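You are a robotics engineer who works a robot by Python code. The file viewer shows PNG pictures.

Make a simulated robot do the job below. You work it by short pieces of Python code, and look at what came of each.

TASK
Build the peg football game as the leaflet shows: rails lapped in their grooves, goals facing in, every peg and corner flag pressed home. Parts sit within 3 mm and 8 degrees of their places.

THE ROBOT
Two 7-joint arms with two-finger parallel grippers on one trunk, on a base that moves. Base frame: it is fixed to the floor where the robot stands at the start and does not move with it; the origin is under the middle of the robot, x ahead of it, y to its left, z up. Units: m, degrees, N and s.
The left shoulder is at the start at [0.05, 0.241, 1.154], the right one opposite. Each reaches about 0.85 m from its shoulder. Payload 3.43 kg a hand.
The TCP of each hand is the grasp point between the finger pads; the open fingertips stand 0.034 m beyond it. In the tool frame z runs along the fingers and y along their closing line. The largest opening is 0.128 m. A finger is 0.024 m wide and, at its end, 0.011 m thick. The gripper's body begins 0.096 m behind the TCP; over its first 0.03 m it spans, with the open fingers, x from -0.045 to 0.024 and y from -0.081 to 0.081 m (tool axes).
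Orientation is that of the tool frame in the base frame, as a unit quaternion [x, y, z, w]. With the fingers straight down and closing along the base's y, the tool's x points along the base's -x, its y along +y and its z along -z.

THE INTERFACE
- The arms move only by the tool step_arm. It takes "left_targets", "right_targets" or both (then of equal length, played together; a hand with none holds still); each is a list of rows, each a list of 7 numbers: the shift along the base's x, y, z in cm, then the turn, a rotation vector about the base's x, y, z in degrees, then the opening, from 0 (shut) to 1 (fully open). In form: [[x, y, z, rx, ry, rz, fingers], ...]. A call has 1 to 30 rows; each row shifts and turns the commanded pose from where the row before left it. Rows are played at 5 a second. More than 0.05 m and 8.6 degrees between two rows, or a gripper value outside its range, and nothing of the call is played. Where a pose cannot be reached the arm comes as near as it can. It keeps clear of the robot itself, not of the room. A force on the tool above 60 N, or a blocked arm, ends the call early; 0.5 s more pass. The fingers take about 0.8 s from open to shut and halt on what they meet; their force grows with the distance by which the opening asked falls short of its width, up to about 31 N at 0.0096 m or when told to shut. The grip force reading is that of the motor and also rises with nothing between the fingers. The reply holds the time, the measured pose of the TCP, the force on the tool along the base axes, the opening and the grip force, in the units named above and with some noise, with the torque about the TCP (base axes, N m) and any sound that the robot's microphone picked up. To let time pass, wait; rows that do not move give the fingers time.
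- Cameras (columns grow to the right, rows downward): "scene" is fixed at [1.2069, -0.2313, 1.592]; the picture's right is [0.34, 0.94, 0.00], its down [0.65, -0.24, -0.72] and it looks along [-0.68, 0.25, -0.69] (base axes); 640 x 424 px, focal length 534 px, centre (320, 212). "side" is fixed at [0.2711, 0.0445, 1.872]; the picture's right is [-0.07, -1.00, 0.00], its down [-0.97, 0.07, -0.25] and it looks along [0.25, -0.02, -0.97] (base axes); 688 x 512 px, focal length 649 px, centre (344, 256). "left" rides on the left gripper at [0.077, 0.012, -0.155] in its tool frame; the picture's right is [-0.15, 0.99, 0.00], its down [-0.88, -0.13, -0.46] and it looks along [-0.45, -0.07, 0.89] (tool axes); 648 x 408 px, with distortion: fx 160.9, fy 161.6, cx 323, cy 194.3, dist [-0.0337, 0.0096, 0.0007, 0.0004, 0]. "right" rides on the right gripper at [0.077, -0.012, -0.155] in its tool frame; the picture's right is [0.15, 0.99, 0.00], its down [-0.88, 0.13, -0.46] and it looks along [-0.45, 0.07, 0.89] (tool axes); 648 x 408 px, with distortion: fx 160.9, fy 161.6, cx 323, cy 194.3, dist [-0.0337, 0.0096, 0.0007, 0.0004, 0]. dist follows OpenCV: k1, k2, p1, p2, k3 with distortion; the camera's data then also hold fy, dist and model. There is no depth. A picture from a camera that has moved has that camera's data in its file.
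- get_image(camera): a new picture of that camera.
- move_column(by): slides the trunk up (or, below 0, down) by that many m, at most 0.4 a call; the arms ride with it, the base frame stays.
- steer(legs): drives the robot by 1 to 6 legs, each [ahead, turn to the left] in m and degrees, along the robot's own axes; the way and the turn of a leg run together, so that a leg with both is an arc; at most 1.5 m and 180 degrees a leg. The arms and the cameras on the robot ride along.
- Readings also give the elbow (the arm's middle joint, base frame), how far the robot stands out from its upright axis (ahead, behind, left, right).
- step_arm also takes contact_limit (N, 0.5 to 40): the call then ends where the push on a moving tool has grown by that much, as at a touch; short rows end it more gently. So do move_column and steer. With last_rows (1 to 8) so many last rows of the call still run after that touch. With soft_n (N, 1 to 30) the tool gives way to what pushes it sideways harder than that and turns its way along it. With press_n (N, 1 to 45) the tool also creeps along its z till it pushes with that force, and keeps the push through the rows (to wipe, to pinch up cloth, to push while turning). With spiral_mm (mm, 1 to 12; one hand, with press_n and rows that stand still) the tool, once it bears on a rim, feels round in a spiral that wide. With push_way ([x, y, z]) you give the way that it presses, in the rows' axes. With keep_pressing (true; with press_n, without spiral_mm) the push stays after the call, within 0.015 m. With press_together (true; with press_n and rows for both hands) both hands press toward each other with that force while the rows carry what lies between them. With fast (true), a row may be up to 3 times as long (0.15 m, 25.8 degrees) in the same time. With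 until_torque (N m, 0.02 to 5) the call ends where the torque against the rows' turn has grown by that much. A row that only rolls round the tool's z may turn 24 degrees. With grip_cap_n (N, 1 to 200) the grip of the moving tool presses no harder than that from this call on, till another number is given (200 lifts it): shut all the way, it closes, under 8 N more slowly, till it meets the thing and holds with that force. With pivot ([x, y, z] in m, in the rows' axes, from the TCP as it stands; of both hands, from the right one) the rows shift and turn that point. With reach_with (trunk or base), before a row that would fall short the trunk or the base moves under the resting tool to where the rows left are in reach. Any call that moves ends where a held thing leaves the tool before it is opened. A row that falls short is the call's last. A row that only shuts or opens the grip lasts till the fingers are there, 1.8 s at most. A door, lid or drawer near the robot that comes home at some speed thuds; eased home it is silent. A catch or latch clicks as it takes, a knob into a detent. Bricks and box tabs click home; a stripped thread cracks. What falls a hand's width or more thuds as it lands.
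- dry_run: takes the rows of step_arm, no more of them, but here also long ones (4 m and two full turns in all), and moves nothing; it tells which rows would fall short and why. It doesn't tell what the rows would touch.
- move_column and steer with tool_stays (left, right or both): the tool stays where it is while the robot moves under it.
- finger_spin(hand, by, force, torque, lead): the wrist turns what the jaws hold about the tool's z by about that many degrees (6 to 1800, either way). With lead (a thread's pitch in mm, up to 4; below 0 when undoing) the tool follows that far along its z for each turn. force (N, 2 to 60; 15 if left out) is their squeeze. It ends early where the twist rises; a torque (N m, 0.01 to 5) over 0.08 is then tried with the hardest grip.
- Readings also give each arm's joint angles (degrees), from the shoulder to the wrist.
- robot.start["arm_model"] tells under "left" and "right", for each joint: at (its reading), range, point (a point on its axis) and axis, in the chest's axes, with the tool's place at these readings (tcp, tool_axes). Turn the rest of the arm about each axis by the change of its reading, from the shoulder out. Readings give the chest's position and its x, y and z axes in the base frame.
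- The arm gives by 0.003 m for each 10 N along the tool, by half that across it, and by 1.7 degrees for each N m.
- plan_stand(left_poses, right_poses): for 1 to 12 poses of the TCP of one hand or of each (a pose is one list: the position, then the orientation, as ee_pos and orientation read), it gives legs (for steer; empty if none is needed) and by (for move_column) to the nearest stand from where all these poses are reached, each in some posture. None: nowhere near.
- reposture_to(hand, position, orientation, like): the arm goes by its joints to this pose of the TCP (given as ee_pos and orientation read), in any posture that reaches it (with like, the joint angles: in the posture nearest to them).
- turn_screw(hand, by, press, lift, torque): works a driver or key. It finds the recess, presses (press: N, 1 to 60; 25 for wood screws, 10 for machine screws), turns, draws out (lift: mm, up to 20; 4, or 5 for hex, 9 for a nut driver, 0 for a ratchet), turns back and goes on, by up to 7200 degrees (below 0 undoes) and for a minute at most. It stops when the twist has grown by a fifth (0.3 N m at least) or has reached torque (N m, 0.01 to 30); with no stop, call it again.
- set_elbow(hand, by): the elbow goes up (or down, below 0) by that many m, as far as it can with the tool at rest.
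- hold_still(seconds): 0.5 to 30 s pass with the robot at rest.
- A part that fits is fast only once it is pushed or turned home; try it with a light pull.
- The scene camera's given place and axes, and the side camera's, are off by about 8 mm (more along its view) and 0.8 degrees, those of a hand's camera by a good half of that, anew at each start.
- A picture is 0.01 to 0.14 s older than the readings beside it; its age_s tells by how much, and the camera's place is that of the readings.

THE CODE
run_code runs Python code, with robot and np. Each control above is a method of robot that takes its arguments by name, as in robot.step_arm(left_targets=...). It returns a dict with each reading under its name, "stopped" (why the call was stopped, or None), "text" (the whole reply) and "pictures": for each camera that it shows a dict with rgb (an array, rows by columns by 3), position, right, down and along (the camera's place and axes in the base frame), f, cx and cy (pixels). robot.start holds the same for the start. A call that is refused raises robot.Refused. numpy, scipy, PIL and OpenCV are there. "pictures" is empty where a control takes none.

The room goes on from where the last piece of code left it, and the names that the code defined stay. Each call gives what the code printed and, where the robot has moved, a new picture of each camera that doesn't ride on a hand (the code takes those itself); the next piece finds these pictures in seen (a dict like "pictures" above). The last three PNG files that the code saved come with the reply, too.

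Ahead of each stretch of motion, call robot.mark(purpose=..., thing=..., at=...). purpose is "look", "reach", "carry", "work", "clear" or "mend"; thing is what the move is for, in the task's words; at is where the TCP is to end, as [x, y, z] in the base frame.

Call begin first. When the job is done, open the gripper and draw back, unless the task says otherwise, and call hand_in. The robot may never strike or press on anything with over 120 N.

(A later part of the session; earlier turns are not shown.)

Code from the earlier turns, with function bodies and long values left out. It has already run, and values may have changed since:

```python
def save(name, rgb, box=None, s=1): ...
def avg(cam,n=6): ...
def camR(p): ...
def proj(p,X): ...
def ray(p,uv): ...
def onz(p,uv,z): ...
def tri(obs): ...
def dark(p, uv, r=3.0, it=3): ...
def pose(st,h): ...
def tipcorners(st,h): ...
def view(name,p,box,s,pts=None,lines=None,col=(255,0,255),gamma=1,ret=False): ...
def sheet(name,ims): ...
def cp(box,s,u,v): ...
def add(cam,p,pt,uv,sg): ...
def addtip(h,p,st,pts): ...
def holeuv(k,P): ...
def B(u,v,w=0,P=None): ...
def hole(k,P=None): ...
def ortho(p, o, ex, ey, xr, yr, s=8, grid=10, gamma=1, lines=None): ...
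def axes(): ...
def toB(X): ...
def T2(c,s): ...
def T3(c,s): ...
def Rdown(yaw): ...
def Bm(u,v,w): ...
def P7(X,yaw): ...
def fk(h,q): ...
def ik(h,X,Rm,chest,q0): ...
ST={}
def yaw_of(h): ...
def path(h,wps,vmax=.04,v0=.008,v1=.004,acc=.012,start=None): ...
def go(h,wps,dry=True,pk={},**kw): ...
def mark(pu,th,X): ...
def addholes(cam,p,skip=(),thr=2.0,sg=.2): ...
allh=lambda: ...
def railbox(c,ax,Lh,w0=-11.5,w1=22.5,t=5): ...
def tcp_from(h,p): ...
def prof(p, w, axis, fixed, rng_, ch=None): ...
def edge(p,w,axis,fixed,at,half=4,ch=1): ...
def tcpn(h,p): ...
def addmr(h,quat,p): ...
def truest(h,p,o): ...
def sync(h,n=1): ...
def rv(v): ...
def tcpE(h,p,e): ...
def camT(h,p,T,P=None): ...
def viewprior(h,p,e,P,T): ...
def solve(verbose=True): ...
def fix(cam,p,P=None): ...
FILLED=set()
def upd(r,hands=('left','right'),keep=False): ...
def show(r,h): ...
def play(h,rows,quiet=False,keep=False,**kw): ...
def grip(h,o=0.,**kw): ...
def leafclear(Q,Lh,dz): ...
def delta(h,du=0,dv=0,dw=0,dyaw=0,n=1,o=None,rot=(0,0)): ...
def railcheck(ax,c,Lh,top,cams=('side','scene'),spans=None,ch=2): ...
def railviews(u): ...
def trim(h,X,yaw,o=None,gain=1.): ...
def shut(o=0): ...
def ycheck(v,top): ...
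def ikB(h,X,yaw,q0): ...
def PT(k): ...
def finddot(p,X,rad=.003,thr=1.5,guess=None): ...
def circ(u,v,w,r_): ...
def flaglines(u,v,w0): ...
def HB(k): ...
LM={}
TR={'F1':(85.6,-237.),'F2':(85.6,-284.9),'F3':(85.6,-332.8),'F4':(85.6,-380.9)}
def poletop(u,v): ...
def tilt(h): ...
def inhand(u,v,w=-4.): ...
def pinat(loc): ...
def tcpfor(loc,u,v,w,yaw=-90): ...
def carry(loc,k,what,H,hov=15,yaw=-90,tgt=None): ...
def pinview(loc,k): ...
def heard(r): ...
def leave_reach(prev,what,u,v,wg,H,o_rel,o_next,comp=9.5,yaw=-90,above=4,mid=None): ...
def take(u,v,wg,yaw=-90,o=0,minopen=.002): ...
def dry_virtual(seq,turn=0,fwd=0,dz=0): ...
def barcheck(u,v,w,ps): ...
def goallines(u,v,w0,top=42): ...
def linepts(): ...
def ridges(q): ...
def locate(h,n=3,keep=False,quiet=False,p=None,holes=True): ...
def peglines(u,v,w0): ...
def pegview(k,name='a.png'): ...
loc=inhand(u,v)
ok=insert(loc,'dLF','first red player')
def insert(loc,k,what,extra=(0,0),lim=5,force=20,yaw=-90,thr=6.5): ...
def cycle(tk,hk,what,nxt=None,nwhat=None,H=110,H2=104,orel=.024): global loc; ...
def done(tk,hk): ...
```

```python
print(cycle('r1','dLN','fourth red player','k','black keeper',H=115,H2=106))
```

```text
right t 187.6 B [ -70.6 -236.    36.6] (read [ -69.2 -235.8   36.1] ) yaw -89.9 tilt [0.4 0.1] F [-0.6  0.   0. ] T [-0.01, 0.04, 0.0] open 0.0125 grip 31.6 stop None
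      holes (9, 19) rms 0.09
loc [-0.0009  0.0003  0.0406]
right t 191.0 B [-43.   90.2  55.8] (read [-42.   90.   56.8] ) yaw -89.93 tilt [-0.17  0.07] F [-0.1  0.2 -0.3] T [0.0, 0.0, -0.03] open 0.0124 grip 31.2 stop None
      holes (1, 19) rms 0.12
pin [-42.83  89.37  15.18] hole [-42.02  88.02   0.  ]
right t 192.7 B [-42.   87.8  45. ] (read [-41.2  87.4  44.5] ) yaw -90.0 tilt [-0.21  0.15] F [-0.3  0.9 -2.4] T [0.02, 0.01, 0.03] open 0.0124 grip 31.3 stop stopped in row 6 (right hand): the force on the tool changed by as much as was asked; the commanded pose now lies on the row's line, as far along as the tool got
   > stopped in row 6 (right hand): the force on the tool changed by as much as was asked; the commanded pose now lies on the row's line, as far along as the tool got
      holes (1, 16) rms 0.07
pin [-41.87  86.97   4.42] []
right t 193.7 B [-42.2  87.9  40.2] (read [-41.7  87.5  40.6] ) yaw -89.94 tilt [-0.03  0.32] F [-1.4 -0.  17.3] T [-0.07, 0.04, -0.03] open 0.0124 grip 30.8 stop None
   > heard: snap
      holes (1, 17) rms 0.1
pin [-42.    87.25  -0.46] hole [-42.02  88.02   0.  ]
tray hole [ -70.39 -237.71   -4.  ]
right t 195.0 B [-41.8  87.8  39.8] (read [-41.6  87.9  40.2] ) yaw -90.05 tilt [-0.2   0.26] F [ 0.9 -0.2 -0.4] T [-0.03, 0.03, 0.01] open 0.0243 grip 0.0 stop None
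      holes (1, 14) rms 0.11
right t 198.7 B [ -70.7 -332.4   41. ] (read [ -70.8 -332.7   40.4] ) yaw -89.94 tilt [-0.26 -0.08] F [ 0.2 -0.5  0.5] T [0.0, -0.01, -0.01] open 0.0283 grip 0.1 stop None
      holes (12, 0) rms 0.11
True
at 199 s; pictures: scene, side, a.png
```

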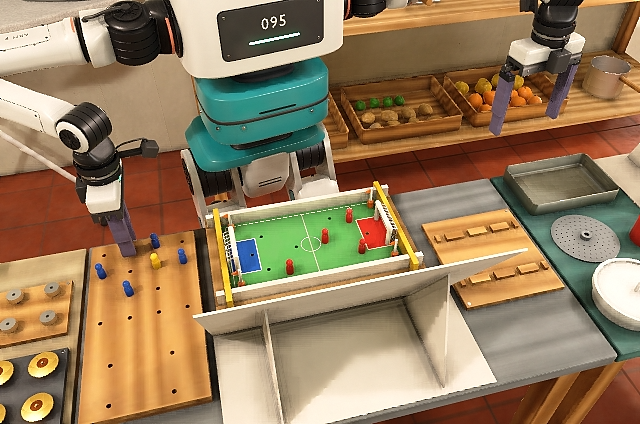

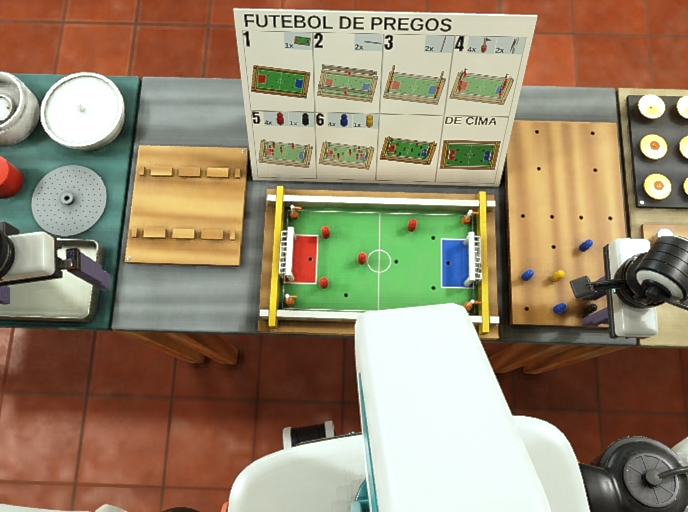

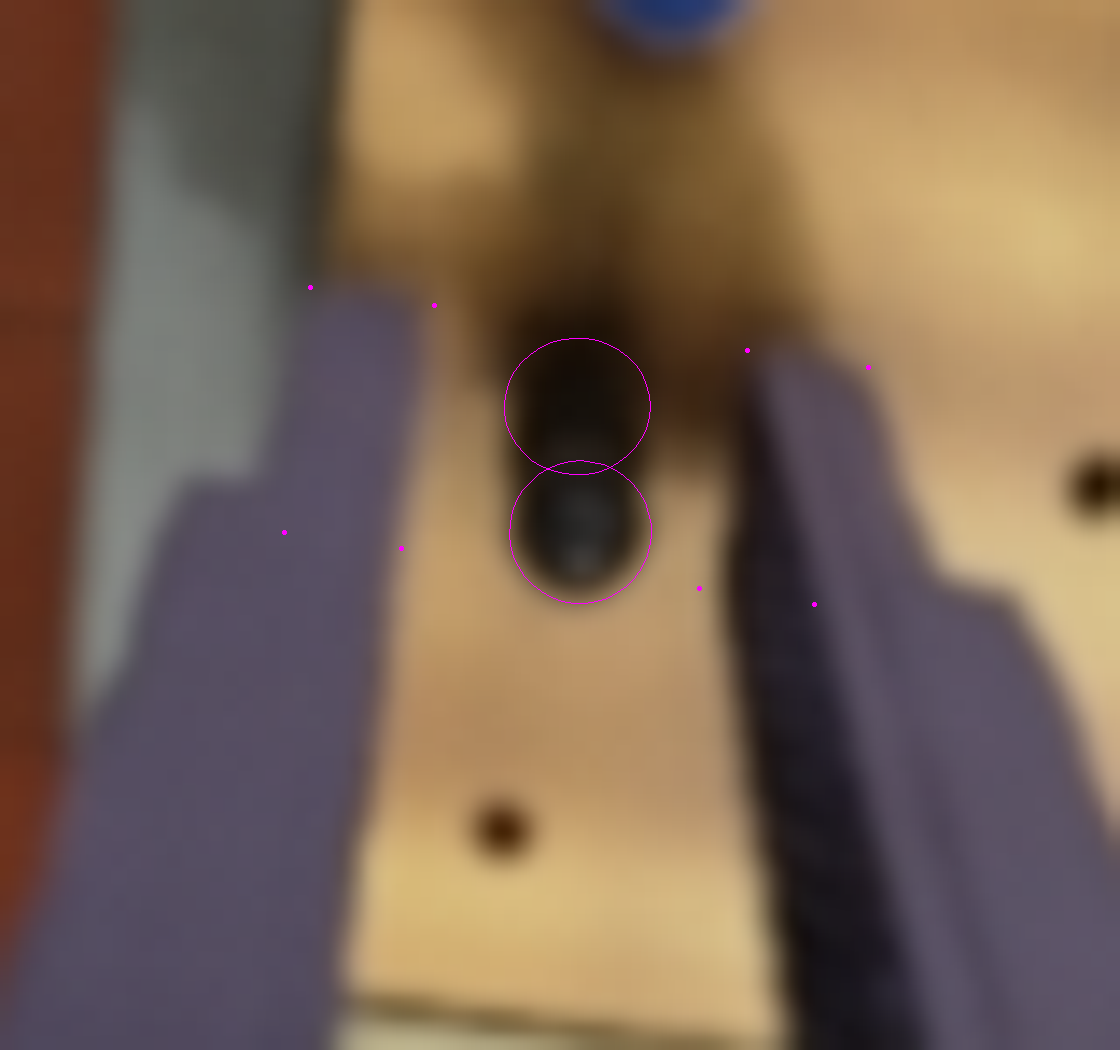

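```python
print(cycle('k','kL','black keeper','b4','first blue player',H=113,H2=106))
```

```text
right t 199.9 B [ -70.3 -331.6   36.6] (read [ -70.  -331.7   37.3] ) yaw -89.98 tilt [ 0.17 -0.25] F [ 0.4 -0.1  0.3] T [0.0, -0.01, -0.02] open 0.0126 grip 30.8 stop None
      holes (11, 0) rms 0.09
loc [-0.0006  0.0003  0.0406]
right t 203.9 B [ -0.4 110.2  54.2] (read [  0.7 110.5  53.8] ) yaw -89.94 tilt [0.1  0.44] F [-0.1  0.6 -0.2] T [0.02, 0.03, -0.01] open 0.0126 grip 31.3 stop None
      holes (1, 15) rms 0.11
pin [ -0.09 109.85  13.62] hole [ -0.   111.99   0.  ]
right t 205.6 B [ -0.4 112.   45.6] (read [ -0.6 111.6  44.5] ) yaw -89.99 tilt [0.12 0.43] F [-0.8  0.4 -0.5] T [-0.02, 0.04, 0.0] open 0.0125 grip 30.9 stop stopped in row 6 (right hand): the force on the tool changed by as much as was asked; the commanded pose now lies on the row's line, as far along as the tool got
   > stopped in row 6 (right hand): the force on the tool changed by as much as was asked; the commanded pose now lies on the row's line, as far along as the tool got
      holes (1, 12) rms 0.12
pin [ -0.04 111.72   4.98] []
right t 206.7 B [ -0.5 112.5  39.8] (read [ -0.9 113.4  39.6] ) yaw -90.0 tilt [0.31 0.47] F [-0.9 -3.3 18.9] T [-0.12, 0.05, -0.02] open 0.0125 grip 31.2 stop None
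   > heard: snap
      holes (1, 11) rms 0.13
pin [ -0.06 112.16  -0.79] hole [ -0.   111.99   0.  ]
tray hole [ -70.44 -332.98   -4.  ]
right t 208.3 B [ -0.3 112.7  40. ] (read [ -0.6 113.6  39.9] ) yaw -89.84 tilt [-0.13  0.26] F [0.6 0.2 0.4] T [0.0, 0.0, -0.01] open 0.0245 grip 0.1 stop None
      holes (1, 10) rms 0.12
right t 212.3 B [  34.4 -333.1   40.4] (read [  35.7 -333.1   40.4] ) yaw -90.46 tilt [0.3  0.14] F [ 0.3 -0.4 -0.2] T [0.03, 0.0, -0.04] open 0.0286 grip 0.0 stop None
      holes (12, 0) rms 0.09
True
at 212 s; pictures: scene, side, a.png
```

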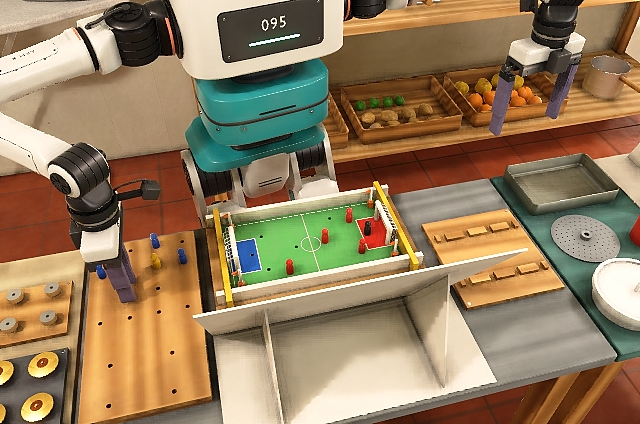

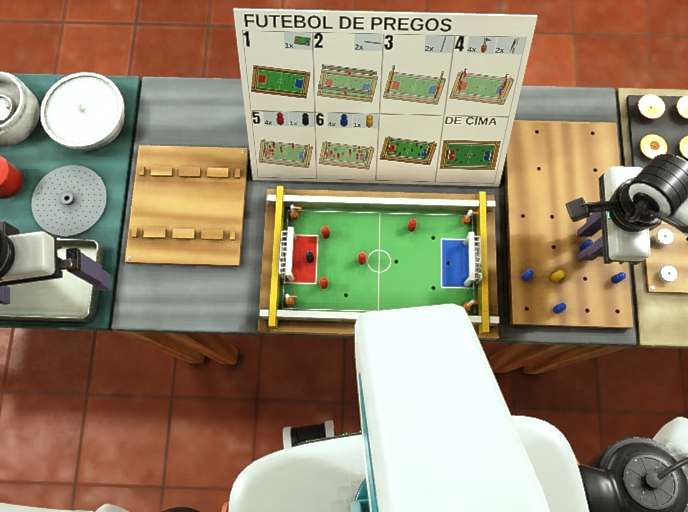

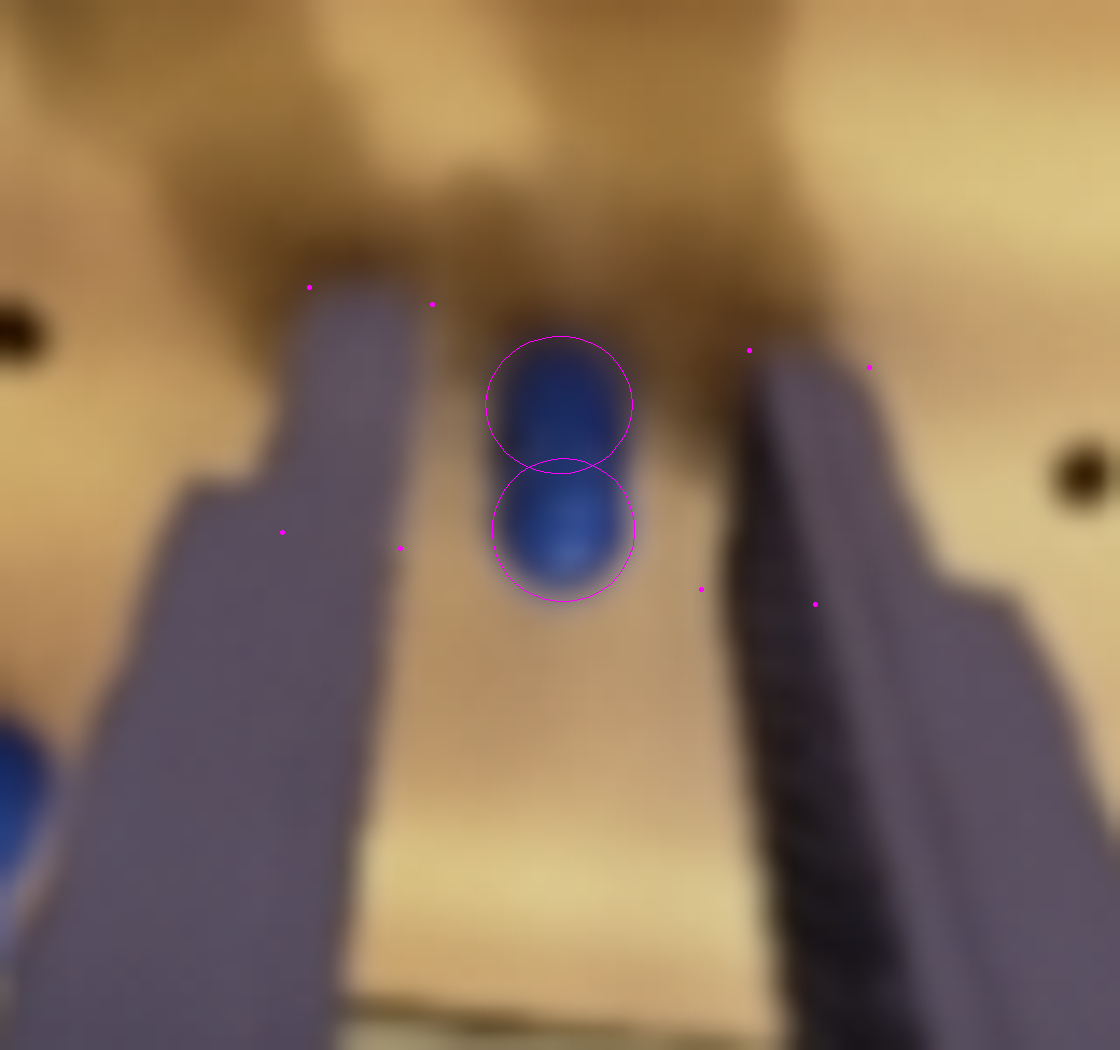

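```python
print(cycle('b4','fL','first blue player','b3','second blue player',H=113,H2=106))
```

```text
right t 213.6 B [  33.2 -332.3   36.3] (read [  34.1 -332.6   35.7] ) yaw -89.92 tilt [-0.32 -0.27] F [ 0.7 -0.5  0.6] T [0.02, 0.02, 0.0] open 0.0124 grip 31.0 stop None
      holes (12, 0) rms 0.11
loc [-0.0004  0.0003  0.0403]
right t 217.3 B [-59.7  51.5  54.9] (read [-58.   51.6  55. ] ) yaw -90.0 tilt [ 0.19 -0.13] F [ 0.5 -0.7  0.5] T [-0.05, 0.0, 0.01] open 0.0124 grip 31.3 stop None
      holes (1, 17) rms 0.27
pin [-59.35  51.02  14.64] hole [-58.03  52.     0.  ]
right t 219.0 B [-58.3  52.6  45.2] (read [-57.   52.4  44.9] ) yaw -89.89 tilt [-0.18  0.  ] F [-2.2  0.8 -2.7] T [0.06, 0.11, 0.01] open 0.0123 grip 31.0 stop stopped in row 6 (right hand): the force on the tool changed by as much as was asked; the commanded pose now lies on the row's line, as far along as the tool got
   > stopped in row 6 (right hand): the force on the tool changed by as much as was asked; the commanded pose now lies on the row's line, as far along as the tool got
      holes (0, 18) rms 0.09
pin [-58.2   52.26   4.91] []
right t 220.0 B [-58.4  52.8  39.3] (read [-57.7  52.7  38.6] ) yaw -89.87 tilt [ 0.14 -0.14] F [-4.6 -4.2 18.6] T [-0.17, 0.21, -0.02] open 0.0123 grip 31.3 stop None
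   > heard: snap
      holes (0, 18) rms 0.09
pin [-58.09  52.35  -1.03] hole [-58.03  52.     0.  ]
tray hole [  33.27 -333.13   -4.  ]
right t 221.6 B [-58.   52.7  39.4] (read [-57.4  52.6  38.8] ) yaw -89.84 tilt [-0.21 -0.27] F [ 1.1  0.  -1.2] T [0.0, 0.01, 0.0] open 0.0243 grip 0.0 stop None
      holes (0, 17) rms 0.09
right t 225.4 B [ -17.  -380.3   40.8] (read [ -17.  -381.4   41. ] ) yaw -90.31 tilt [0.58 0.44] F [-0.6  0.  -0.5] T [0.03, 0.01, 0.0] open 0.0285 grip 0.1 stop None
      holes (14, 0) rms 0.12
True
at 225 s; pictures: scene, side, a.png
```

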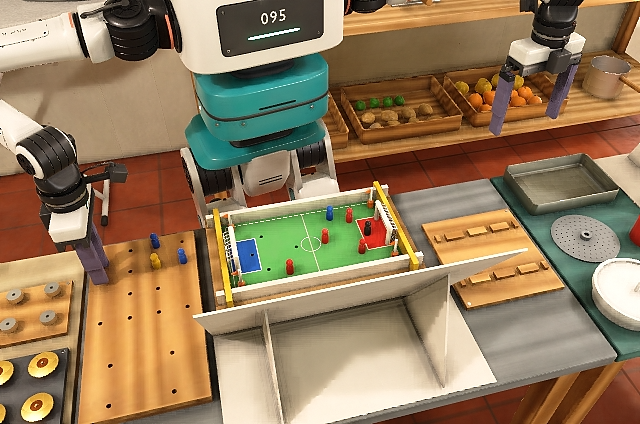

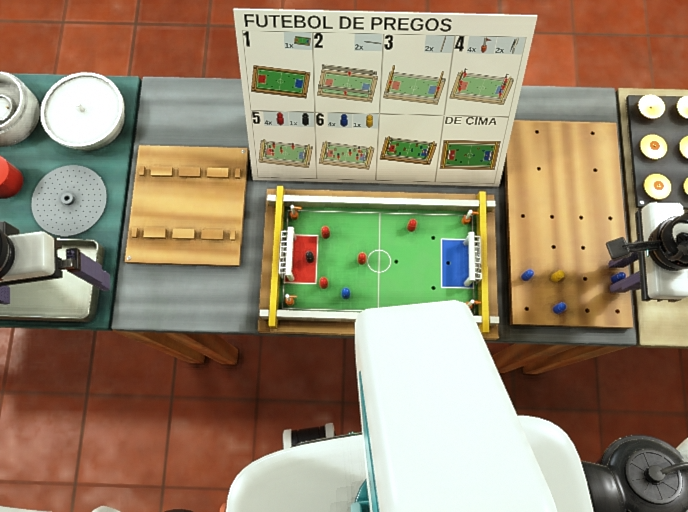

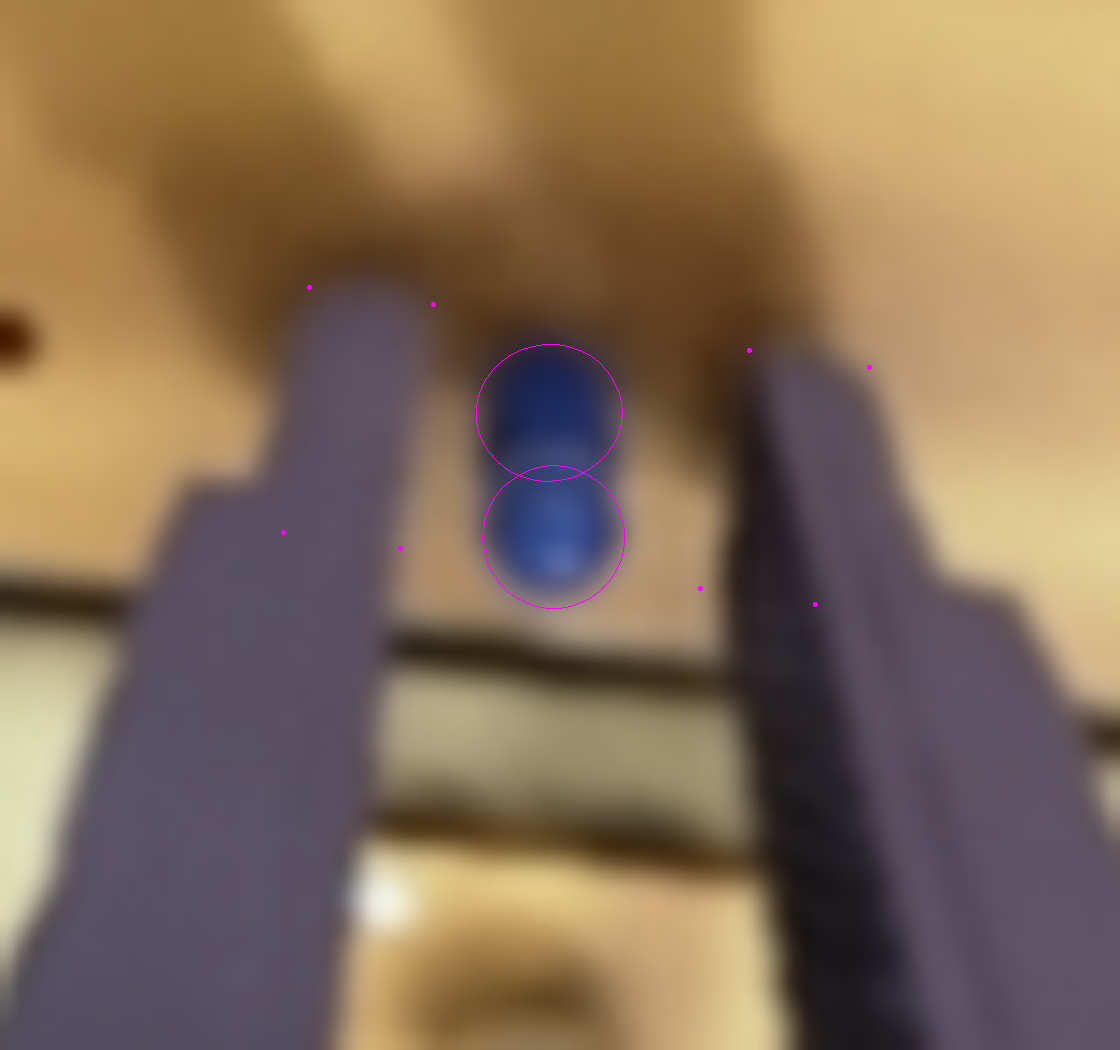

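```python
TR['b3']=(-18.4,-380.7)
print(cycle('b3','mR','second blue player','b1','third blue player',H=113,H2=106))
```

```text
right t 226.7 B [ -19.1 -380.4   36.8] (read [ -17.6 -380.4   36.9] ) yaw -89.84 tilt [-0.04  0.01] F [-0.5 -0.1 -0.3] T [0.0, -0.04, 0.01] open 0.0124 grip 30.6 stop None
      holes (14, 0) rms 0.12
loc [-0.0003  0.0003  0.0408]
right t 230.2 B [  0.6 -28.3  54.7] (read [  1.1 -28.4  54.8] ) yaw -89.71 tilt [-0.02 -0.04] F [-0.1  0.4  0.3] T [0.01, -0.01, 0.01] open 0.0123 grip 31.5 stop None
      holes (2, 54) rms 0.19
pin [  0.87 -28.58  13.84] hole [  0.   -27.97   0.  ]
right t 231.8 B [ -0.4 -27.4  46.3] (read [  0.6 -27.7  47.8] ) yaw -89.73 tilt [-0.04 -0.05] F [ 0.5  0.7 -1.2] T [0.0, -0.06, -0.02] open 0.0123 grip 31.2 stop stopped in row 6 (right hand): the force on the tool changed by as much as was asked; the commanded pose now lies on the row's line, as far along as the tool got
   > stopped in row 6 (right hand): the force on the tool changed by as much as was asked; the commanded pose now lies on the row's line, as far along as the tool got
      holes (1, 57) rms 0.11
pin [ -0.19 -27.69   5.47] []
right t 232.8 B [ -0.3 -27.4  40.3] (read [ -0.2 -27.5  41.2] ) yaw -89.7 tilt [0.14 0.07] F [-1.  -3.2 18.2] T [-0.1, 0.12, 0.02] open 0.0123 grip 31.1 stop None
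   > heard: snap
      holes (1, 57) rms 0.11
pin [  0.02 -27.67  -0.52] hole [  0.   -27.97   0.  ]
tray hole [ -18.52 -381.07   -4.  ]
right t 234.4 B [ -0.2 -27.5  40.4] (read [  0.1 -27.6  41.3] ) yaw -89.7 tilt [-0.19  0.1 ] F [ 0.2  0.3 -0.2] T [0.01, 0.03, -0.02] open 0.0244 grip 0.1 stop None
      holes (0, 55) rms 0.11
right t 237.4 B [ -71.7 -284.9   41.3] (read [ -71.3 -285.6   41.6] ) yaw -90.14 tilt [ 0.21 -0.15] F [-0.1  0.6  0.1] T [0.01, -0.01, 0.0] open 0.0285 grip 0.0 stop None
      holes (14, 5) rms 0.14
True
at 237 s; pictures: scene, side, a.png
```

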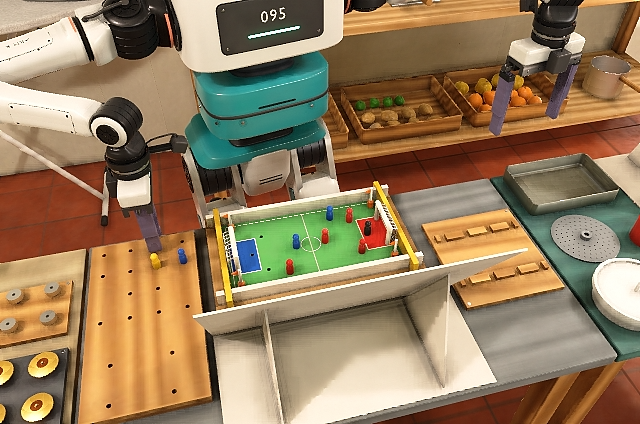

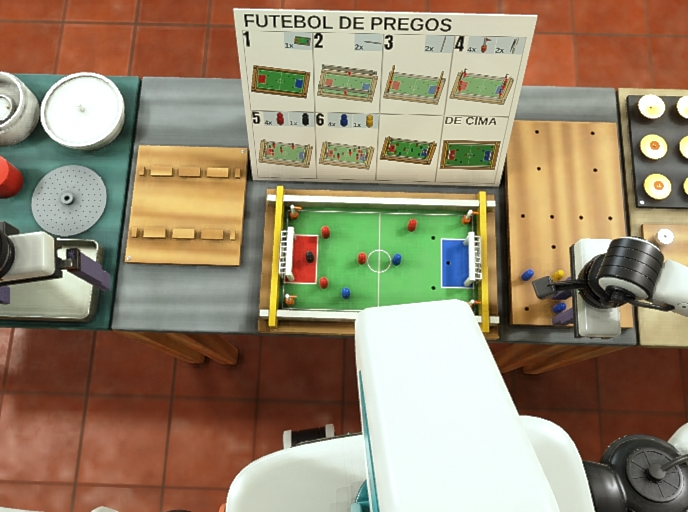

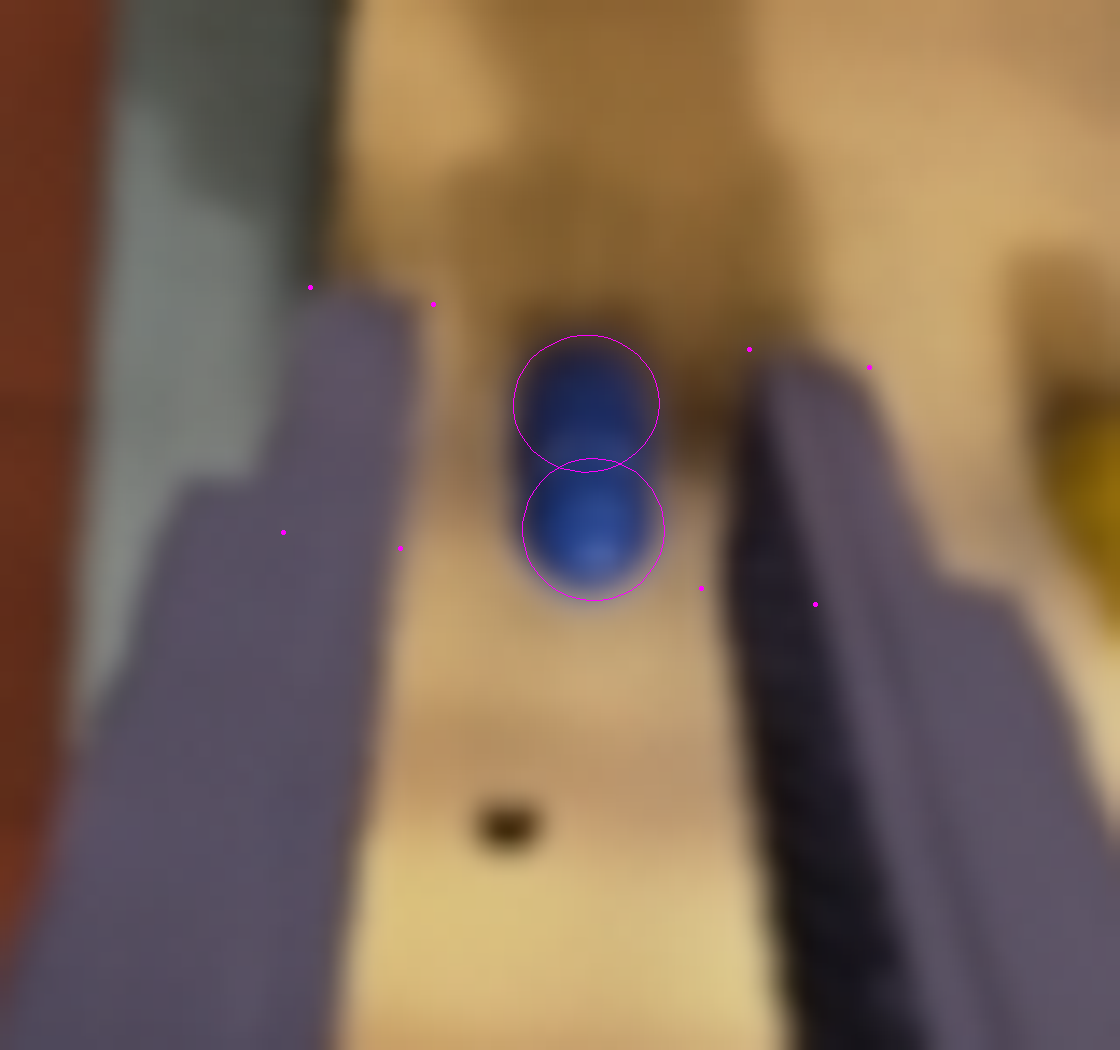

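```python
TR['b1']=(-70.2,-284.8)
print(cycle('b1','dRN','third blue player','b2','fourth blue player',H=115,H2=106))
```

```text
right t 238.7 B [ -69.3 -285.    35. ] (read [ -68.7 -285.4   34.4] ) yaw -90.15 tilt [-0.3   0.03] F [-0.9  0.  -1. ] T [0.01, 0.04, -0.01] open 0.0127 grip 30.7 stop None
      holes (10, 3) rms 0.14
loc [0.0002 0.0003 0.0391]
right t 241.5 B [-42.1 -87.2  53. ] (read [-41.8 -88.1  52.9] ) yaw -90.17 tilt [ 0.07 -0.05] F [ 0.1 -0.7 -0.4] T [-0.01, 0.02, 0.01] open 0.0127 grip 31.1 stop None
      holes (1, 49) rms 0.08
pin [-41.76 -87.04  13.93] hole [-42.02 -88.02   0.  ]
right t 243.2 B [-42.3 -88.   44.5] (read [-40.8 -88.1  44.8] ) yaw -90.22 tilt [0.06 0.29] F [ 0.3  0.5 -2.4] T [0.04, -0.03, -0.02] open 0.0127 grip 31.0 stop stopped in row 6 (right hand): the force on the tool changed by as much as was asked; the commanded pose now lies on the row's line, as far along as the tool got
   > stopped in row 6 (right hand): the force on the tool changed by as much as was asked; the commanded pose now lies on the row's line, as far along as the tool got
      holes (1, 47) rms 0.1
pin [-42.03 -87.57   5.42] []
right t 244.3 B [-42.6 -87.9  38.5] (read [-42.2 -88.2  38.9] ) yaw -90.14 tilt [0.4  0.15] F [-1.2 -0.5 18.6] T [-0.04, 0.05, -0.01] open 0.0126 grip 30.6 stop None
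   > heard: snap
      holes (1, 48) rms 0.11
pin [-42.1  -87.55  -0.56] hole [-42.02 -88.02   0.  ]
tray hole [ -70.29 -285.36   -4.  ]
right t 245.6 B [-41.4 -88.3  37.5] (read [-40.7 -88.3  37.2] ) yaw -90.13 tilt [0.24 0.17] F [-0.1 -0.4 -0.7] T [-0.03, 0.01, -0.04] open 0.0244 grip 0.1 stop None
      holes (1, 52) rms 0.1
right t 248.0 B [ -19.8 -237.9   42.9] (read [ -18.8 -238.8   42.2] ) yaw -89.97 tilt [ 0.08 -0.15] F [0.4 0.7 0.4] T [-0.01, 0.0, -0.01] open 0.0283 grip 0.0 stop None
      holes (8, 18) rms 0.13
True
at 248 s; pictures: scene, side, a.png
```

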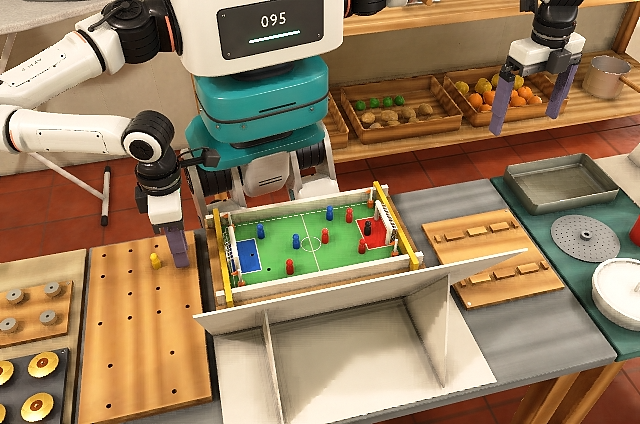

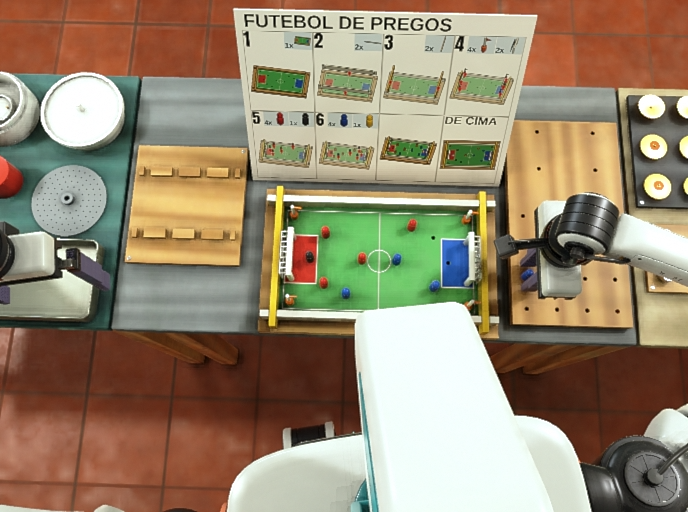

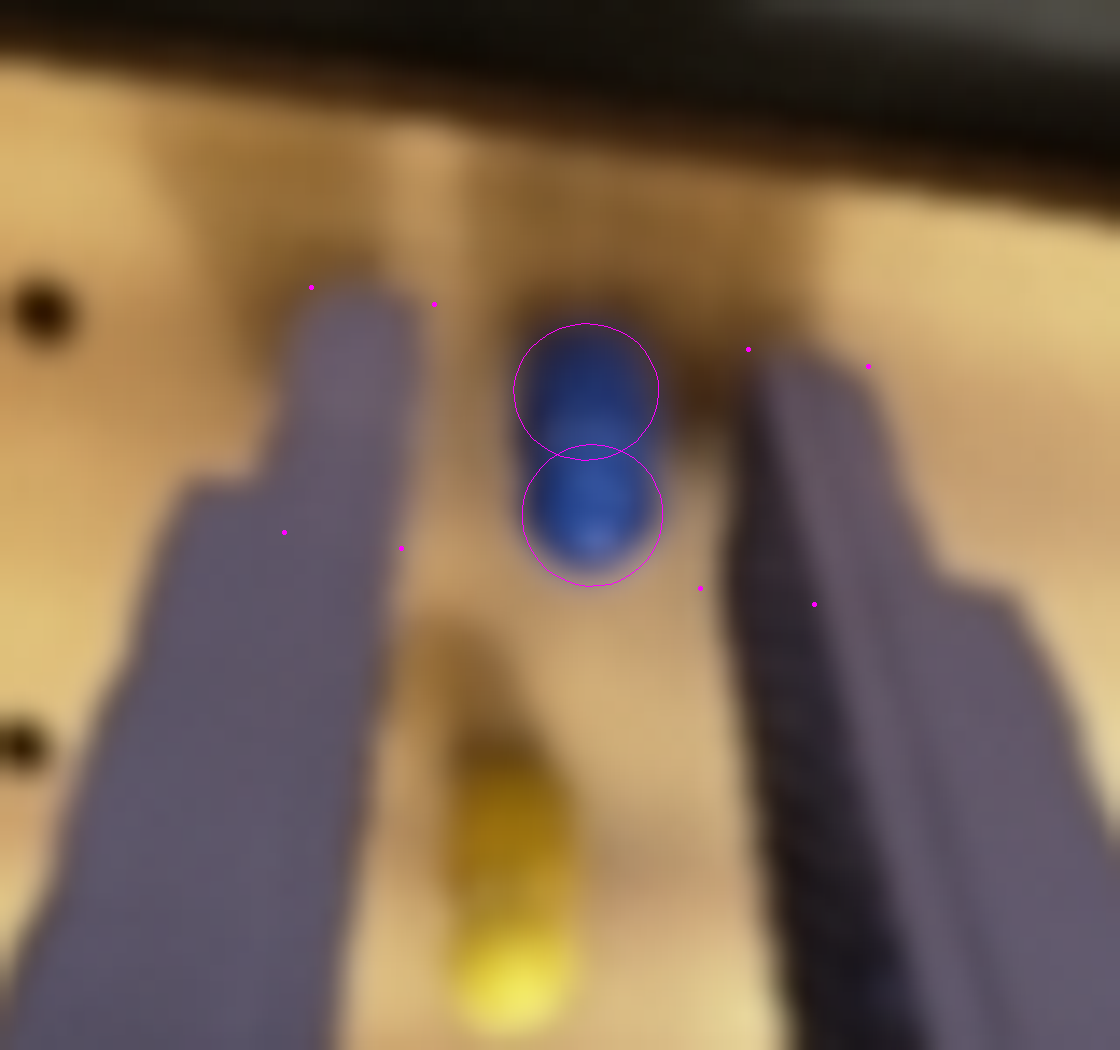

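```python
print(cycle('b2','dRF','fourth blue player','y','yellow keeper',H=115,H2=106))
```

```text
right t 249.3 B [ -18.  -236.8   36.6] (read [ -17.8 -236.7   35.4] ) yaw -90.03 tilt [ 0.04 -0.21] F [-0.1 -0.5  0.6] T [-0.02, 0.04, -0.02] open 0.0125 grip 31.2 stop None
      holes (8, 18) rms 0.12
loc [-0.0003  0.0003  0.0406]
right t 251.8 B [ 41.8 -88.4  55.8] (read [ 42.9 -89.2  56.3] ) yaw -89.97 tilt [-0.25 -0.03] F [ 0.  -0.3 -0.4] T [-0.02, -0.01, -0.01] open 0.0125 grip 30.9 stop None
      holes (2, 52) rms 0.15
pin [ 41.9  -88.67  15.23] hole [ 42.02 -88.02   0.  ]
right t 253.4 B [ 42.1 -87.7  45.8] (read [ 43.2 -87.9  45.4] ) yaw -89.99 tilt [-0.33 -0.08] F [-0.3  0.1 -2.2] T [0.0, -0.04, 0.03] open 0.0125 grip 31.1 stop stopped in row 5 (right hand): the force on the tool changed by as much as was asked; the commanded pose now lies on the row's line, as far along as the tool got
   > stopped in row 5 (right hand): the force on the tool changed by as much as was asked; the commanded pose now lies on the row's line, as far along as the tool got
      holes (1, 51) rms 0.07
pin [ 42.12 -88.09   5.21] []
right t 254.4 B [ 41.9 -87.6  40.3] (read [ 41.9 -87.7  40.8] ) yaw -90.01 tilt [-0.18 -0.12] F [-2.7 -3.4 17.5] T [-0.15, 0.11, 0.03] open 0.0124 grip 31.2 stop None
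   > heard: snap
      holes (1, 49) rms 0.06
pin [ 42.01 -88.    -0.29] hole [ 42.02 -88.02   0.  ]
tray hole [ -18.39 -237.24   -4.  ]
right t 256.0 B [ 41.9 -87.8  40.3] (read [ 41.9 -87.9  41. ] ) yaw -90.03 tilt [-0.41 -0.21] F [ 0.8 -0.4  0. ] T [0.02, -0.03, -0.03] open 0.0242 grip 0.0 stop None
      holes (0, 50) rms 0.07
right t 258.9 B [ -18.9 -285.    39.7] (read [ -18.7 -284.6   40. ] ) yaw -90.01 tilt [0.09 0.2 ] F [ 0.7  0.7 -1.1] T [0.02, -0.01, 0.02] open 0.0285 grip 0.1 stop None
      holes (12, 2) rms 0.09
True
at 259 s; pictures: scene, side, a.png
```

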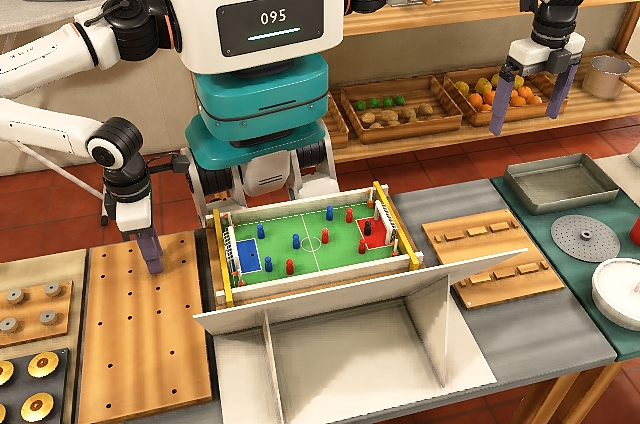

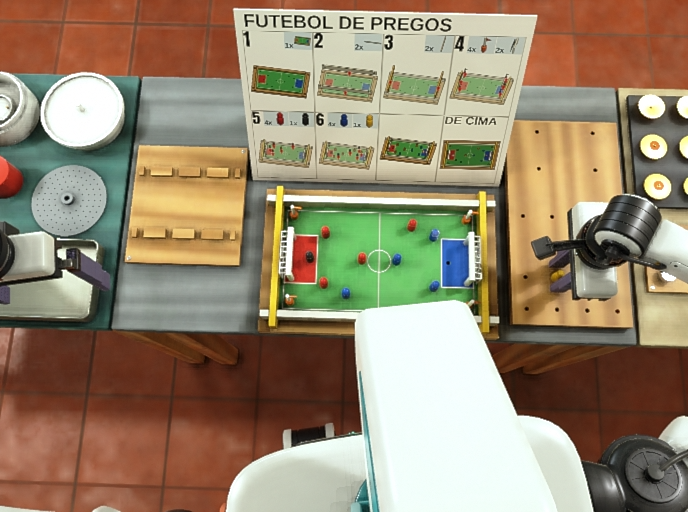

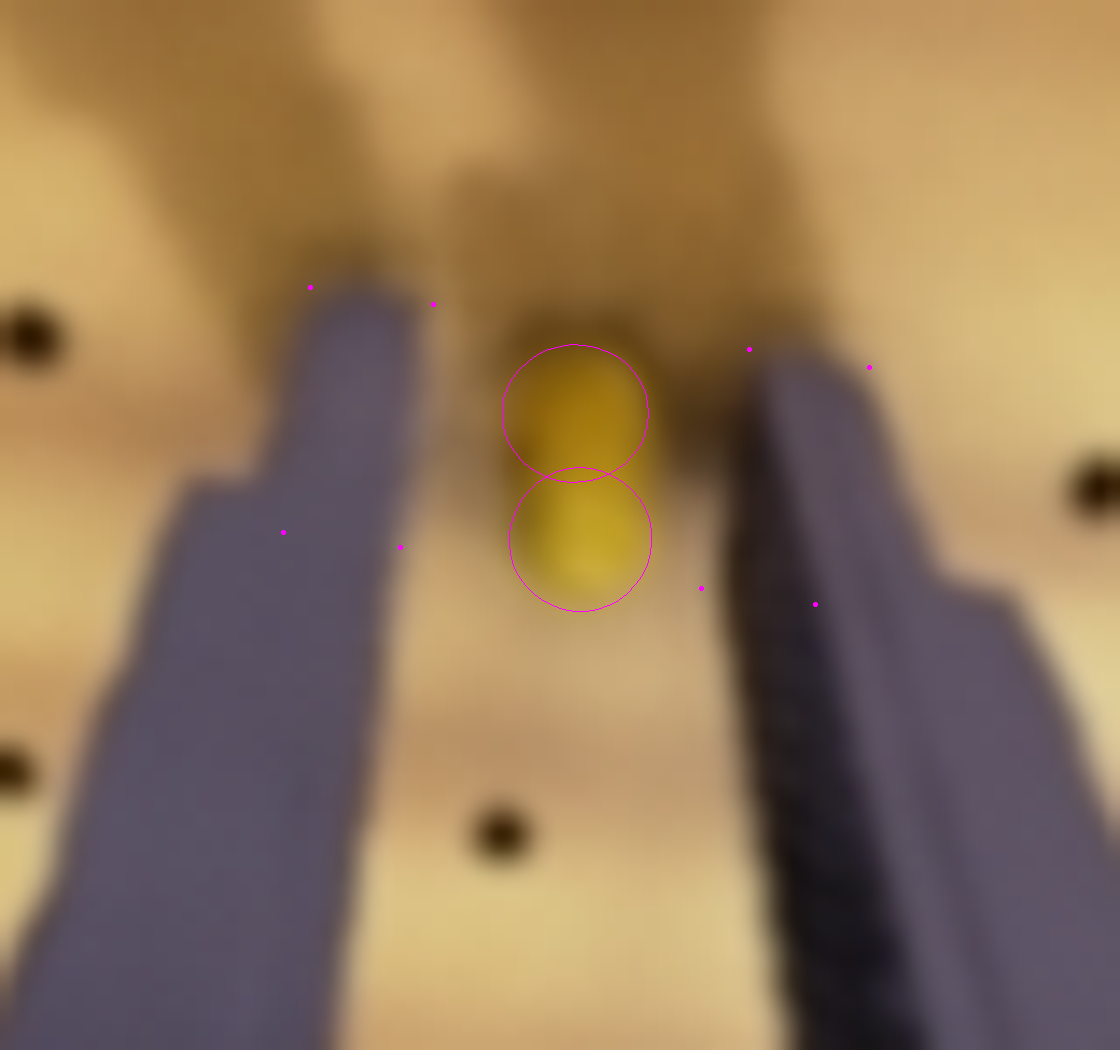

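```python
print(cycle('y','kR','yellow keeper',H=115))
```

```text
right t 259.9 B [ -18.2 -285.7   36. ] (read [ -16.8 -286.1   36.9] ) yaw -90.03 tilt [0.07 0.29] F [0.2 0.1 0.2] T [0.01, 0.0, -0.03] open 0.0126 grip 31.2 stop None
      holes (12, 1) rms 0.11
loc [0.0004 0.0003 0.04  ]
right t 262.5 B [   0.8 -112.    55.5] (read [   2.4 -112.7   54.9] ) yaw -89.95 tilt [ 0.09 -0.11] F [-0.2 -0.   0.4] T [0.04, -0.02, 0.0] open 0.0125 grip 31.1 stop None
      holes (0, 54) rms 0.09
pin [   1.16 -111.63   15.42] hole [   0.   -111.99    0.  ]
right t 264.2 B [  -0.6 -111.9   45. ] (read [  -0.3 -112.5   45.7] ) yaw -90.0 tilt [ 0.41 -0.25] F [ 0.  -0.2 -2.2] T [0.0, -0.02, 0.03] open 0.0125 grip 30.9 stop stopped in row 6 (right hand): the force on the tool changed by as much as was asked; the commanded pose now lies on the row's line, as far along as the tool got
   > stopped in row 6 (right hand): the force on the tool changed by as much as was asked; the commanded pose now lies on the row's line, as far along as the tool got
      holes (0, 52) rms 0.08
pin [  -0.1  -111.69    4.93] []
right t 265.2 B [  -0.8 -112.    39.5] (read [  -0.6 -112.4   39.2] ) yaw -89.56 tilt [ 0.61 -0.22] F [-0.7 -3.2 17.9] T [-0.12, 0.03, -0.01] open 0.0125 grip 31.3 stop None
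   > heard: snap
      holes (0, 52) rms 0.08
pin [  -0.11 -111.71   -0.51] hole [   0.   -111.99    0.  ]
tray hole [ -18.36 -285.3    -4.  ]
True
at 265 s; pictures: scene, side
```

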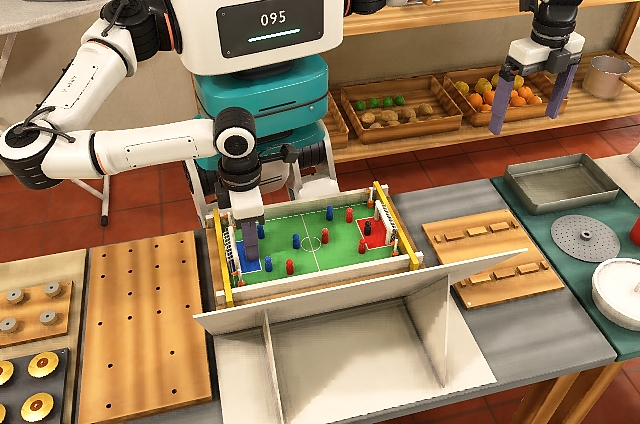

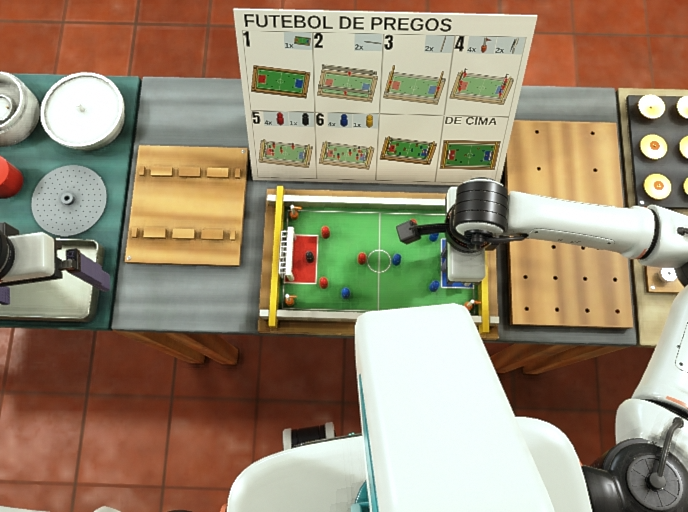

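```python
import inspect
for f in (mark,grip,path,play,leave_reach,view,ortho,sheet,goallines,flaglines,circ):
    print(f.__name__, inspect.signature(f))
c=toB(ST['right_ee_pos']);print(c)
rows=path('right',[(Bm(c[0],c[1],115),-90,None,.022),(Bm(0,-300,190),-90,.128,0)],start=Bm(c[0],c[1],c[2]-8.5))
print(np.round(np.array(rows),2))
```

```text
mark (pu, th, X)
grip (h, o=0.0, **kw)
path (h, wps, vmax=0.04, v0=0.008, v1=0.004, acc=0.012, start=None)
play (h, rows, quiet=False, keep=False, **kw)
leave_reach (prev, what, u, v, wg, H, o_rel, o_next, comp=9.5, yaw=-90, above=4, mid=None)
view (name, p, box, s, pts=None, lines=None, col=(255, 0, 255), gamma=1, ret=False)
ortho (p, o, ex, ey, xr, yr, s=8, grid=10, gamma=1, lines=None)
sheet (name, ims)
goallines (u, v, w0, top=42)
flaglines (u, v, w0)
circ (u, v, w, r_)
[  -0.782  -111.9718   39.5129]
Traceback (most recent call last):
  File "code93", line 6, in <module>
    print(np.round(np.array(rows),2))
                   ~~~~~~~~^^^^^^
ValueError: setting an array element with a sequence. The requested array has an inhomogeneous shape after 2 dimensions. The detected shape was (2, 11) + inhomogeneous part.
at 265 s; pictures: none, as the robot has not moved
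```

```python
print(type(rows),len(rows))
print(np.round(np.array(rows[0]),2))
print(rows[1][-1])
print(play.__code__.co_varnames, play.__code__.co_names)
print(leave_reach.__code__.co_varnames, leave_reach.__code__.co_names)
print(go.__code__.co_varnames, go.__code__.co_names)
```

```text
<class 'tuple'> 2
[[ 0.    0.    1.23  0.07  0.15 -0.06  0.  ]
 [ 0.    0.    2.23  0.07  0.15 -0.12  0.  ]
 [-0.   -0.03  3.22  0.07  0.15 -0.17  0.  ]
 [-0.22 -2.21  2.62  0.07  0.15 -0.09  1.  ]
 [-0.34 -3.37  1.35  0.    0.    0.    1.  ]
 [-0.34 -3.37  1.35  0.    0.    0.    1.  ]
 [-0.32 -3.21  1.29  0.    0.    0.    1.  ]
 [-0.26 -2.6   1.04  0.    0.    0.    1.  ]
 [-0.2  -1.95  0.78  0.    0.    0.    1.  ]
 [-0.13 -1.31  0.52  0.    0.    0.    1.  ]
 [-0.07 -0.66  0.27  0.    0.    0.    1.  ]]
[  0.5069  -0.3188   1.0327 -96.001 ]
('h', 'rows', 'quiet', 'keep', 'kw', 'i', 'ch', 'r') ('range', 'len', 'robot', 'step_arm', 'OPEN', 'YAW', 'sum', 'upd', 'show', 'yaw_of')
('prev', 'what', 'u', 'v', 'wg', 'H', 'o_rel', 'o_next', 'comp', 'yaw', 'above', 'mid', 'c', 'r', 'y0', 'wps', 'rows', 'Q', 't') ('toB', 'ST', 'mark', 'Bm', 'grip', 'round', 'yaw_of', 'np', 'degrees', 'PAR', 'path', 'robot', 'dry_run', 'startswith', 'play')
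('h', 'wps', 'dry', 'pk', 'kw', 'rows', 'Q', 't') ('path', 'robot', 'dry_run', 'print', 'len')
at 265 s; pictures: none, as the robot has not moved
```

```python
c=toB(ST['right_ee_pos'])
mark('clear','yellow keeper',Bm(0,-300,190))
grip('right',.024)
rows,Q=path('right',[(Bm(c[0],c[1],115),-90,None,.022),(Bm(0,-300,190),-90,.128,0)],start=Bm(c[0],c[1],c[2]-8.5))
rows=[list(r) for r in rows]
rows[3][6]=rows[2][6]
print(np.round(np.array(rows),2))
print(robot.dry_run(right_targets=rows)['text'][:300])
_=play('right',rows)
```

```text
right t 266.8 B [  -0.7 -112.1   39.5] (read [  -0.5 -112.5   39.3] ) yaw -89.53 tilt [ 0.38 -0.11] F [ 0.1  0.1 -0.2] T [0.04, 0.03, 0.01] open 0.0246 grip 0.1 stop None
      holes (0, 51) rms 0.09
[[ 0.    0.    1.23  0.04  0.09 -0.07  0.19]
 [ 0.    0.    2.23  0.04  0.09 -0.12  0.19]
 [-0.   -0.03  3.22  0.04  0.09 -0.18  0.19]
 [-0.22 -2.21  2.62  0.04  0.09 -0.1   0.19]
 [-0.34 -3.37  1.35  0.    0.    0.    1.  ]
 [-0.34 -3.37  1.35  0.    0.    0.    1.  ]
 [-0.32 -3.21  1.29  0.    0.    0.    1.  ]
 [-0.26 -2.6   1.04  0.    0.    0.    1.  ]
 [-0.2  -1.95  0.78  0.    0.    0.    1.  ]
 [-0.13 -1.31  0.52  0.    0.    0.    1.  ]
 [-0.07 -0.66  0.27  0.    0.    0.    1.  ]]
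every row is in reach
right t 269.4 B [  -0.4 -300.   191.1] (read [   0.8 -300.6  191.3] ) yaw -89.94 tilt [-0.17 -0.02] F [-1.   0.2 -0.6] T [-0.01, -0.02, -0.01] open 0.1281 grip 0.1 stop None
      holes (17, 12) rms 0.11
at 269 s; pictures: scene, side
```

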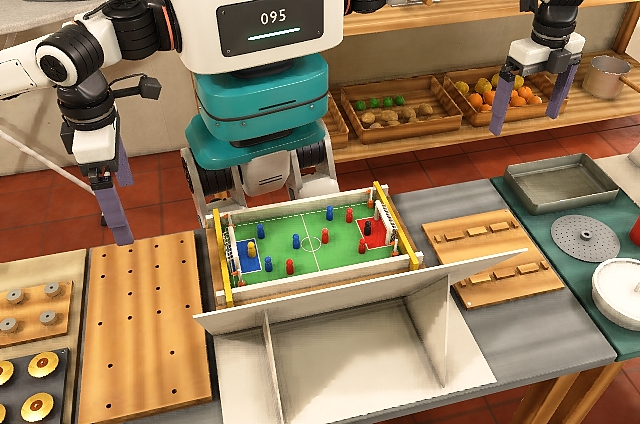

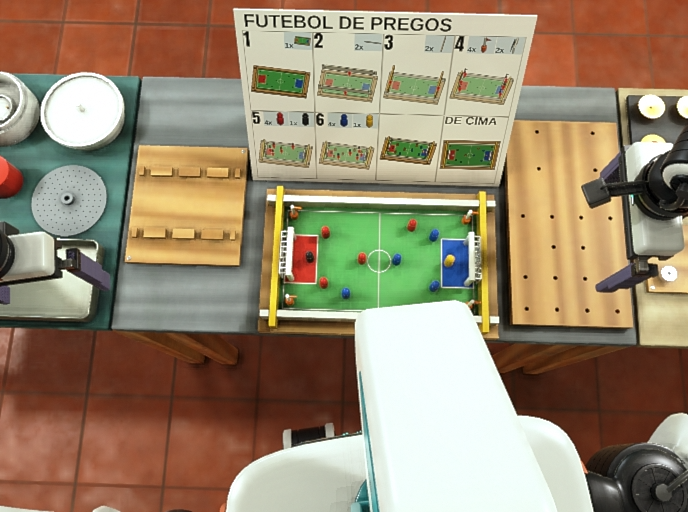

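```python
from PIL import Image
def stack(cam,n):
    return np.mean([robot.get_image(camera=cam)['pictures'][cam]['rgb'].astype(float) for _ in range(n)],0).clip(0,255).astype(np.uint8)
sd=stack('side',6); sc=stack('scene',6)
Image.fromarray(sd[175:345,245:515]).resize((270*5,170*5),Image.LANCZOS).save('f1.png')
Image.fromarray(sc[170:320,195:435]).resize((240*6,150*6),Image.LANCZOS).save('f2.png')
Image.fromarray(sd[105:185,305:515]).resize((210*7,80*7),Image.LANCZOS).save('f3.png')
```

```text
at 269 s; pictures: f1.png, f2.png, f3.png
```

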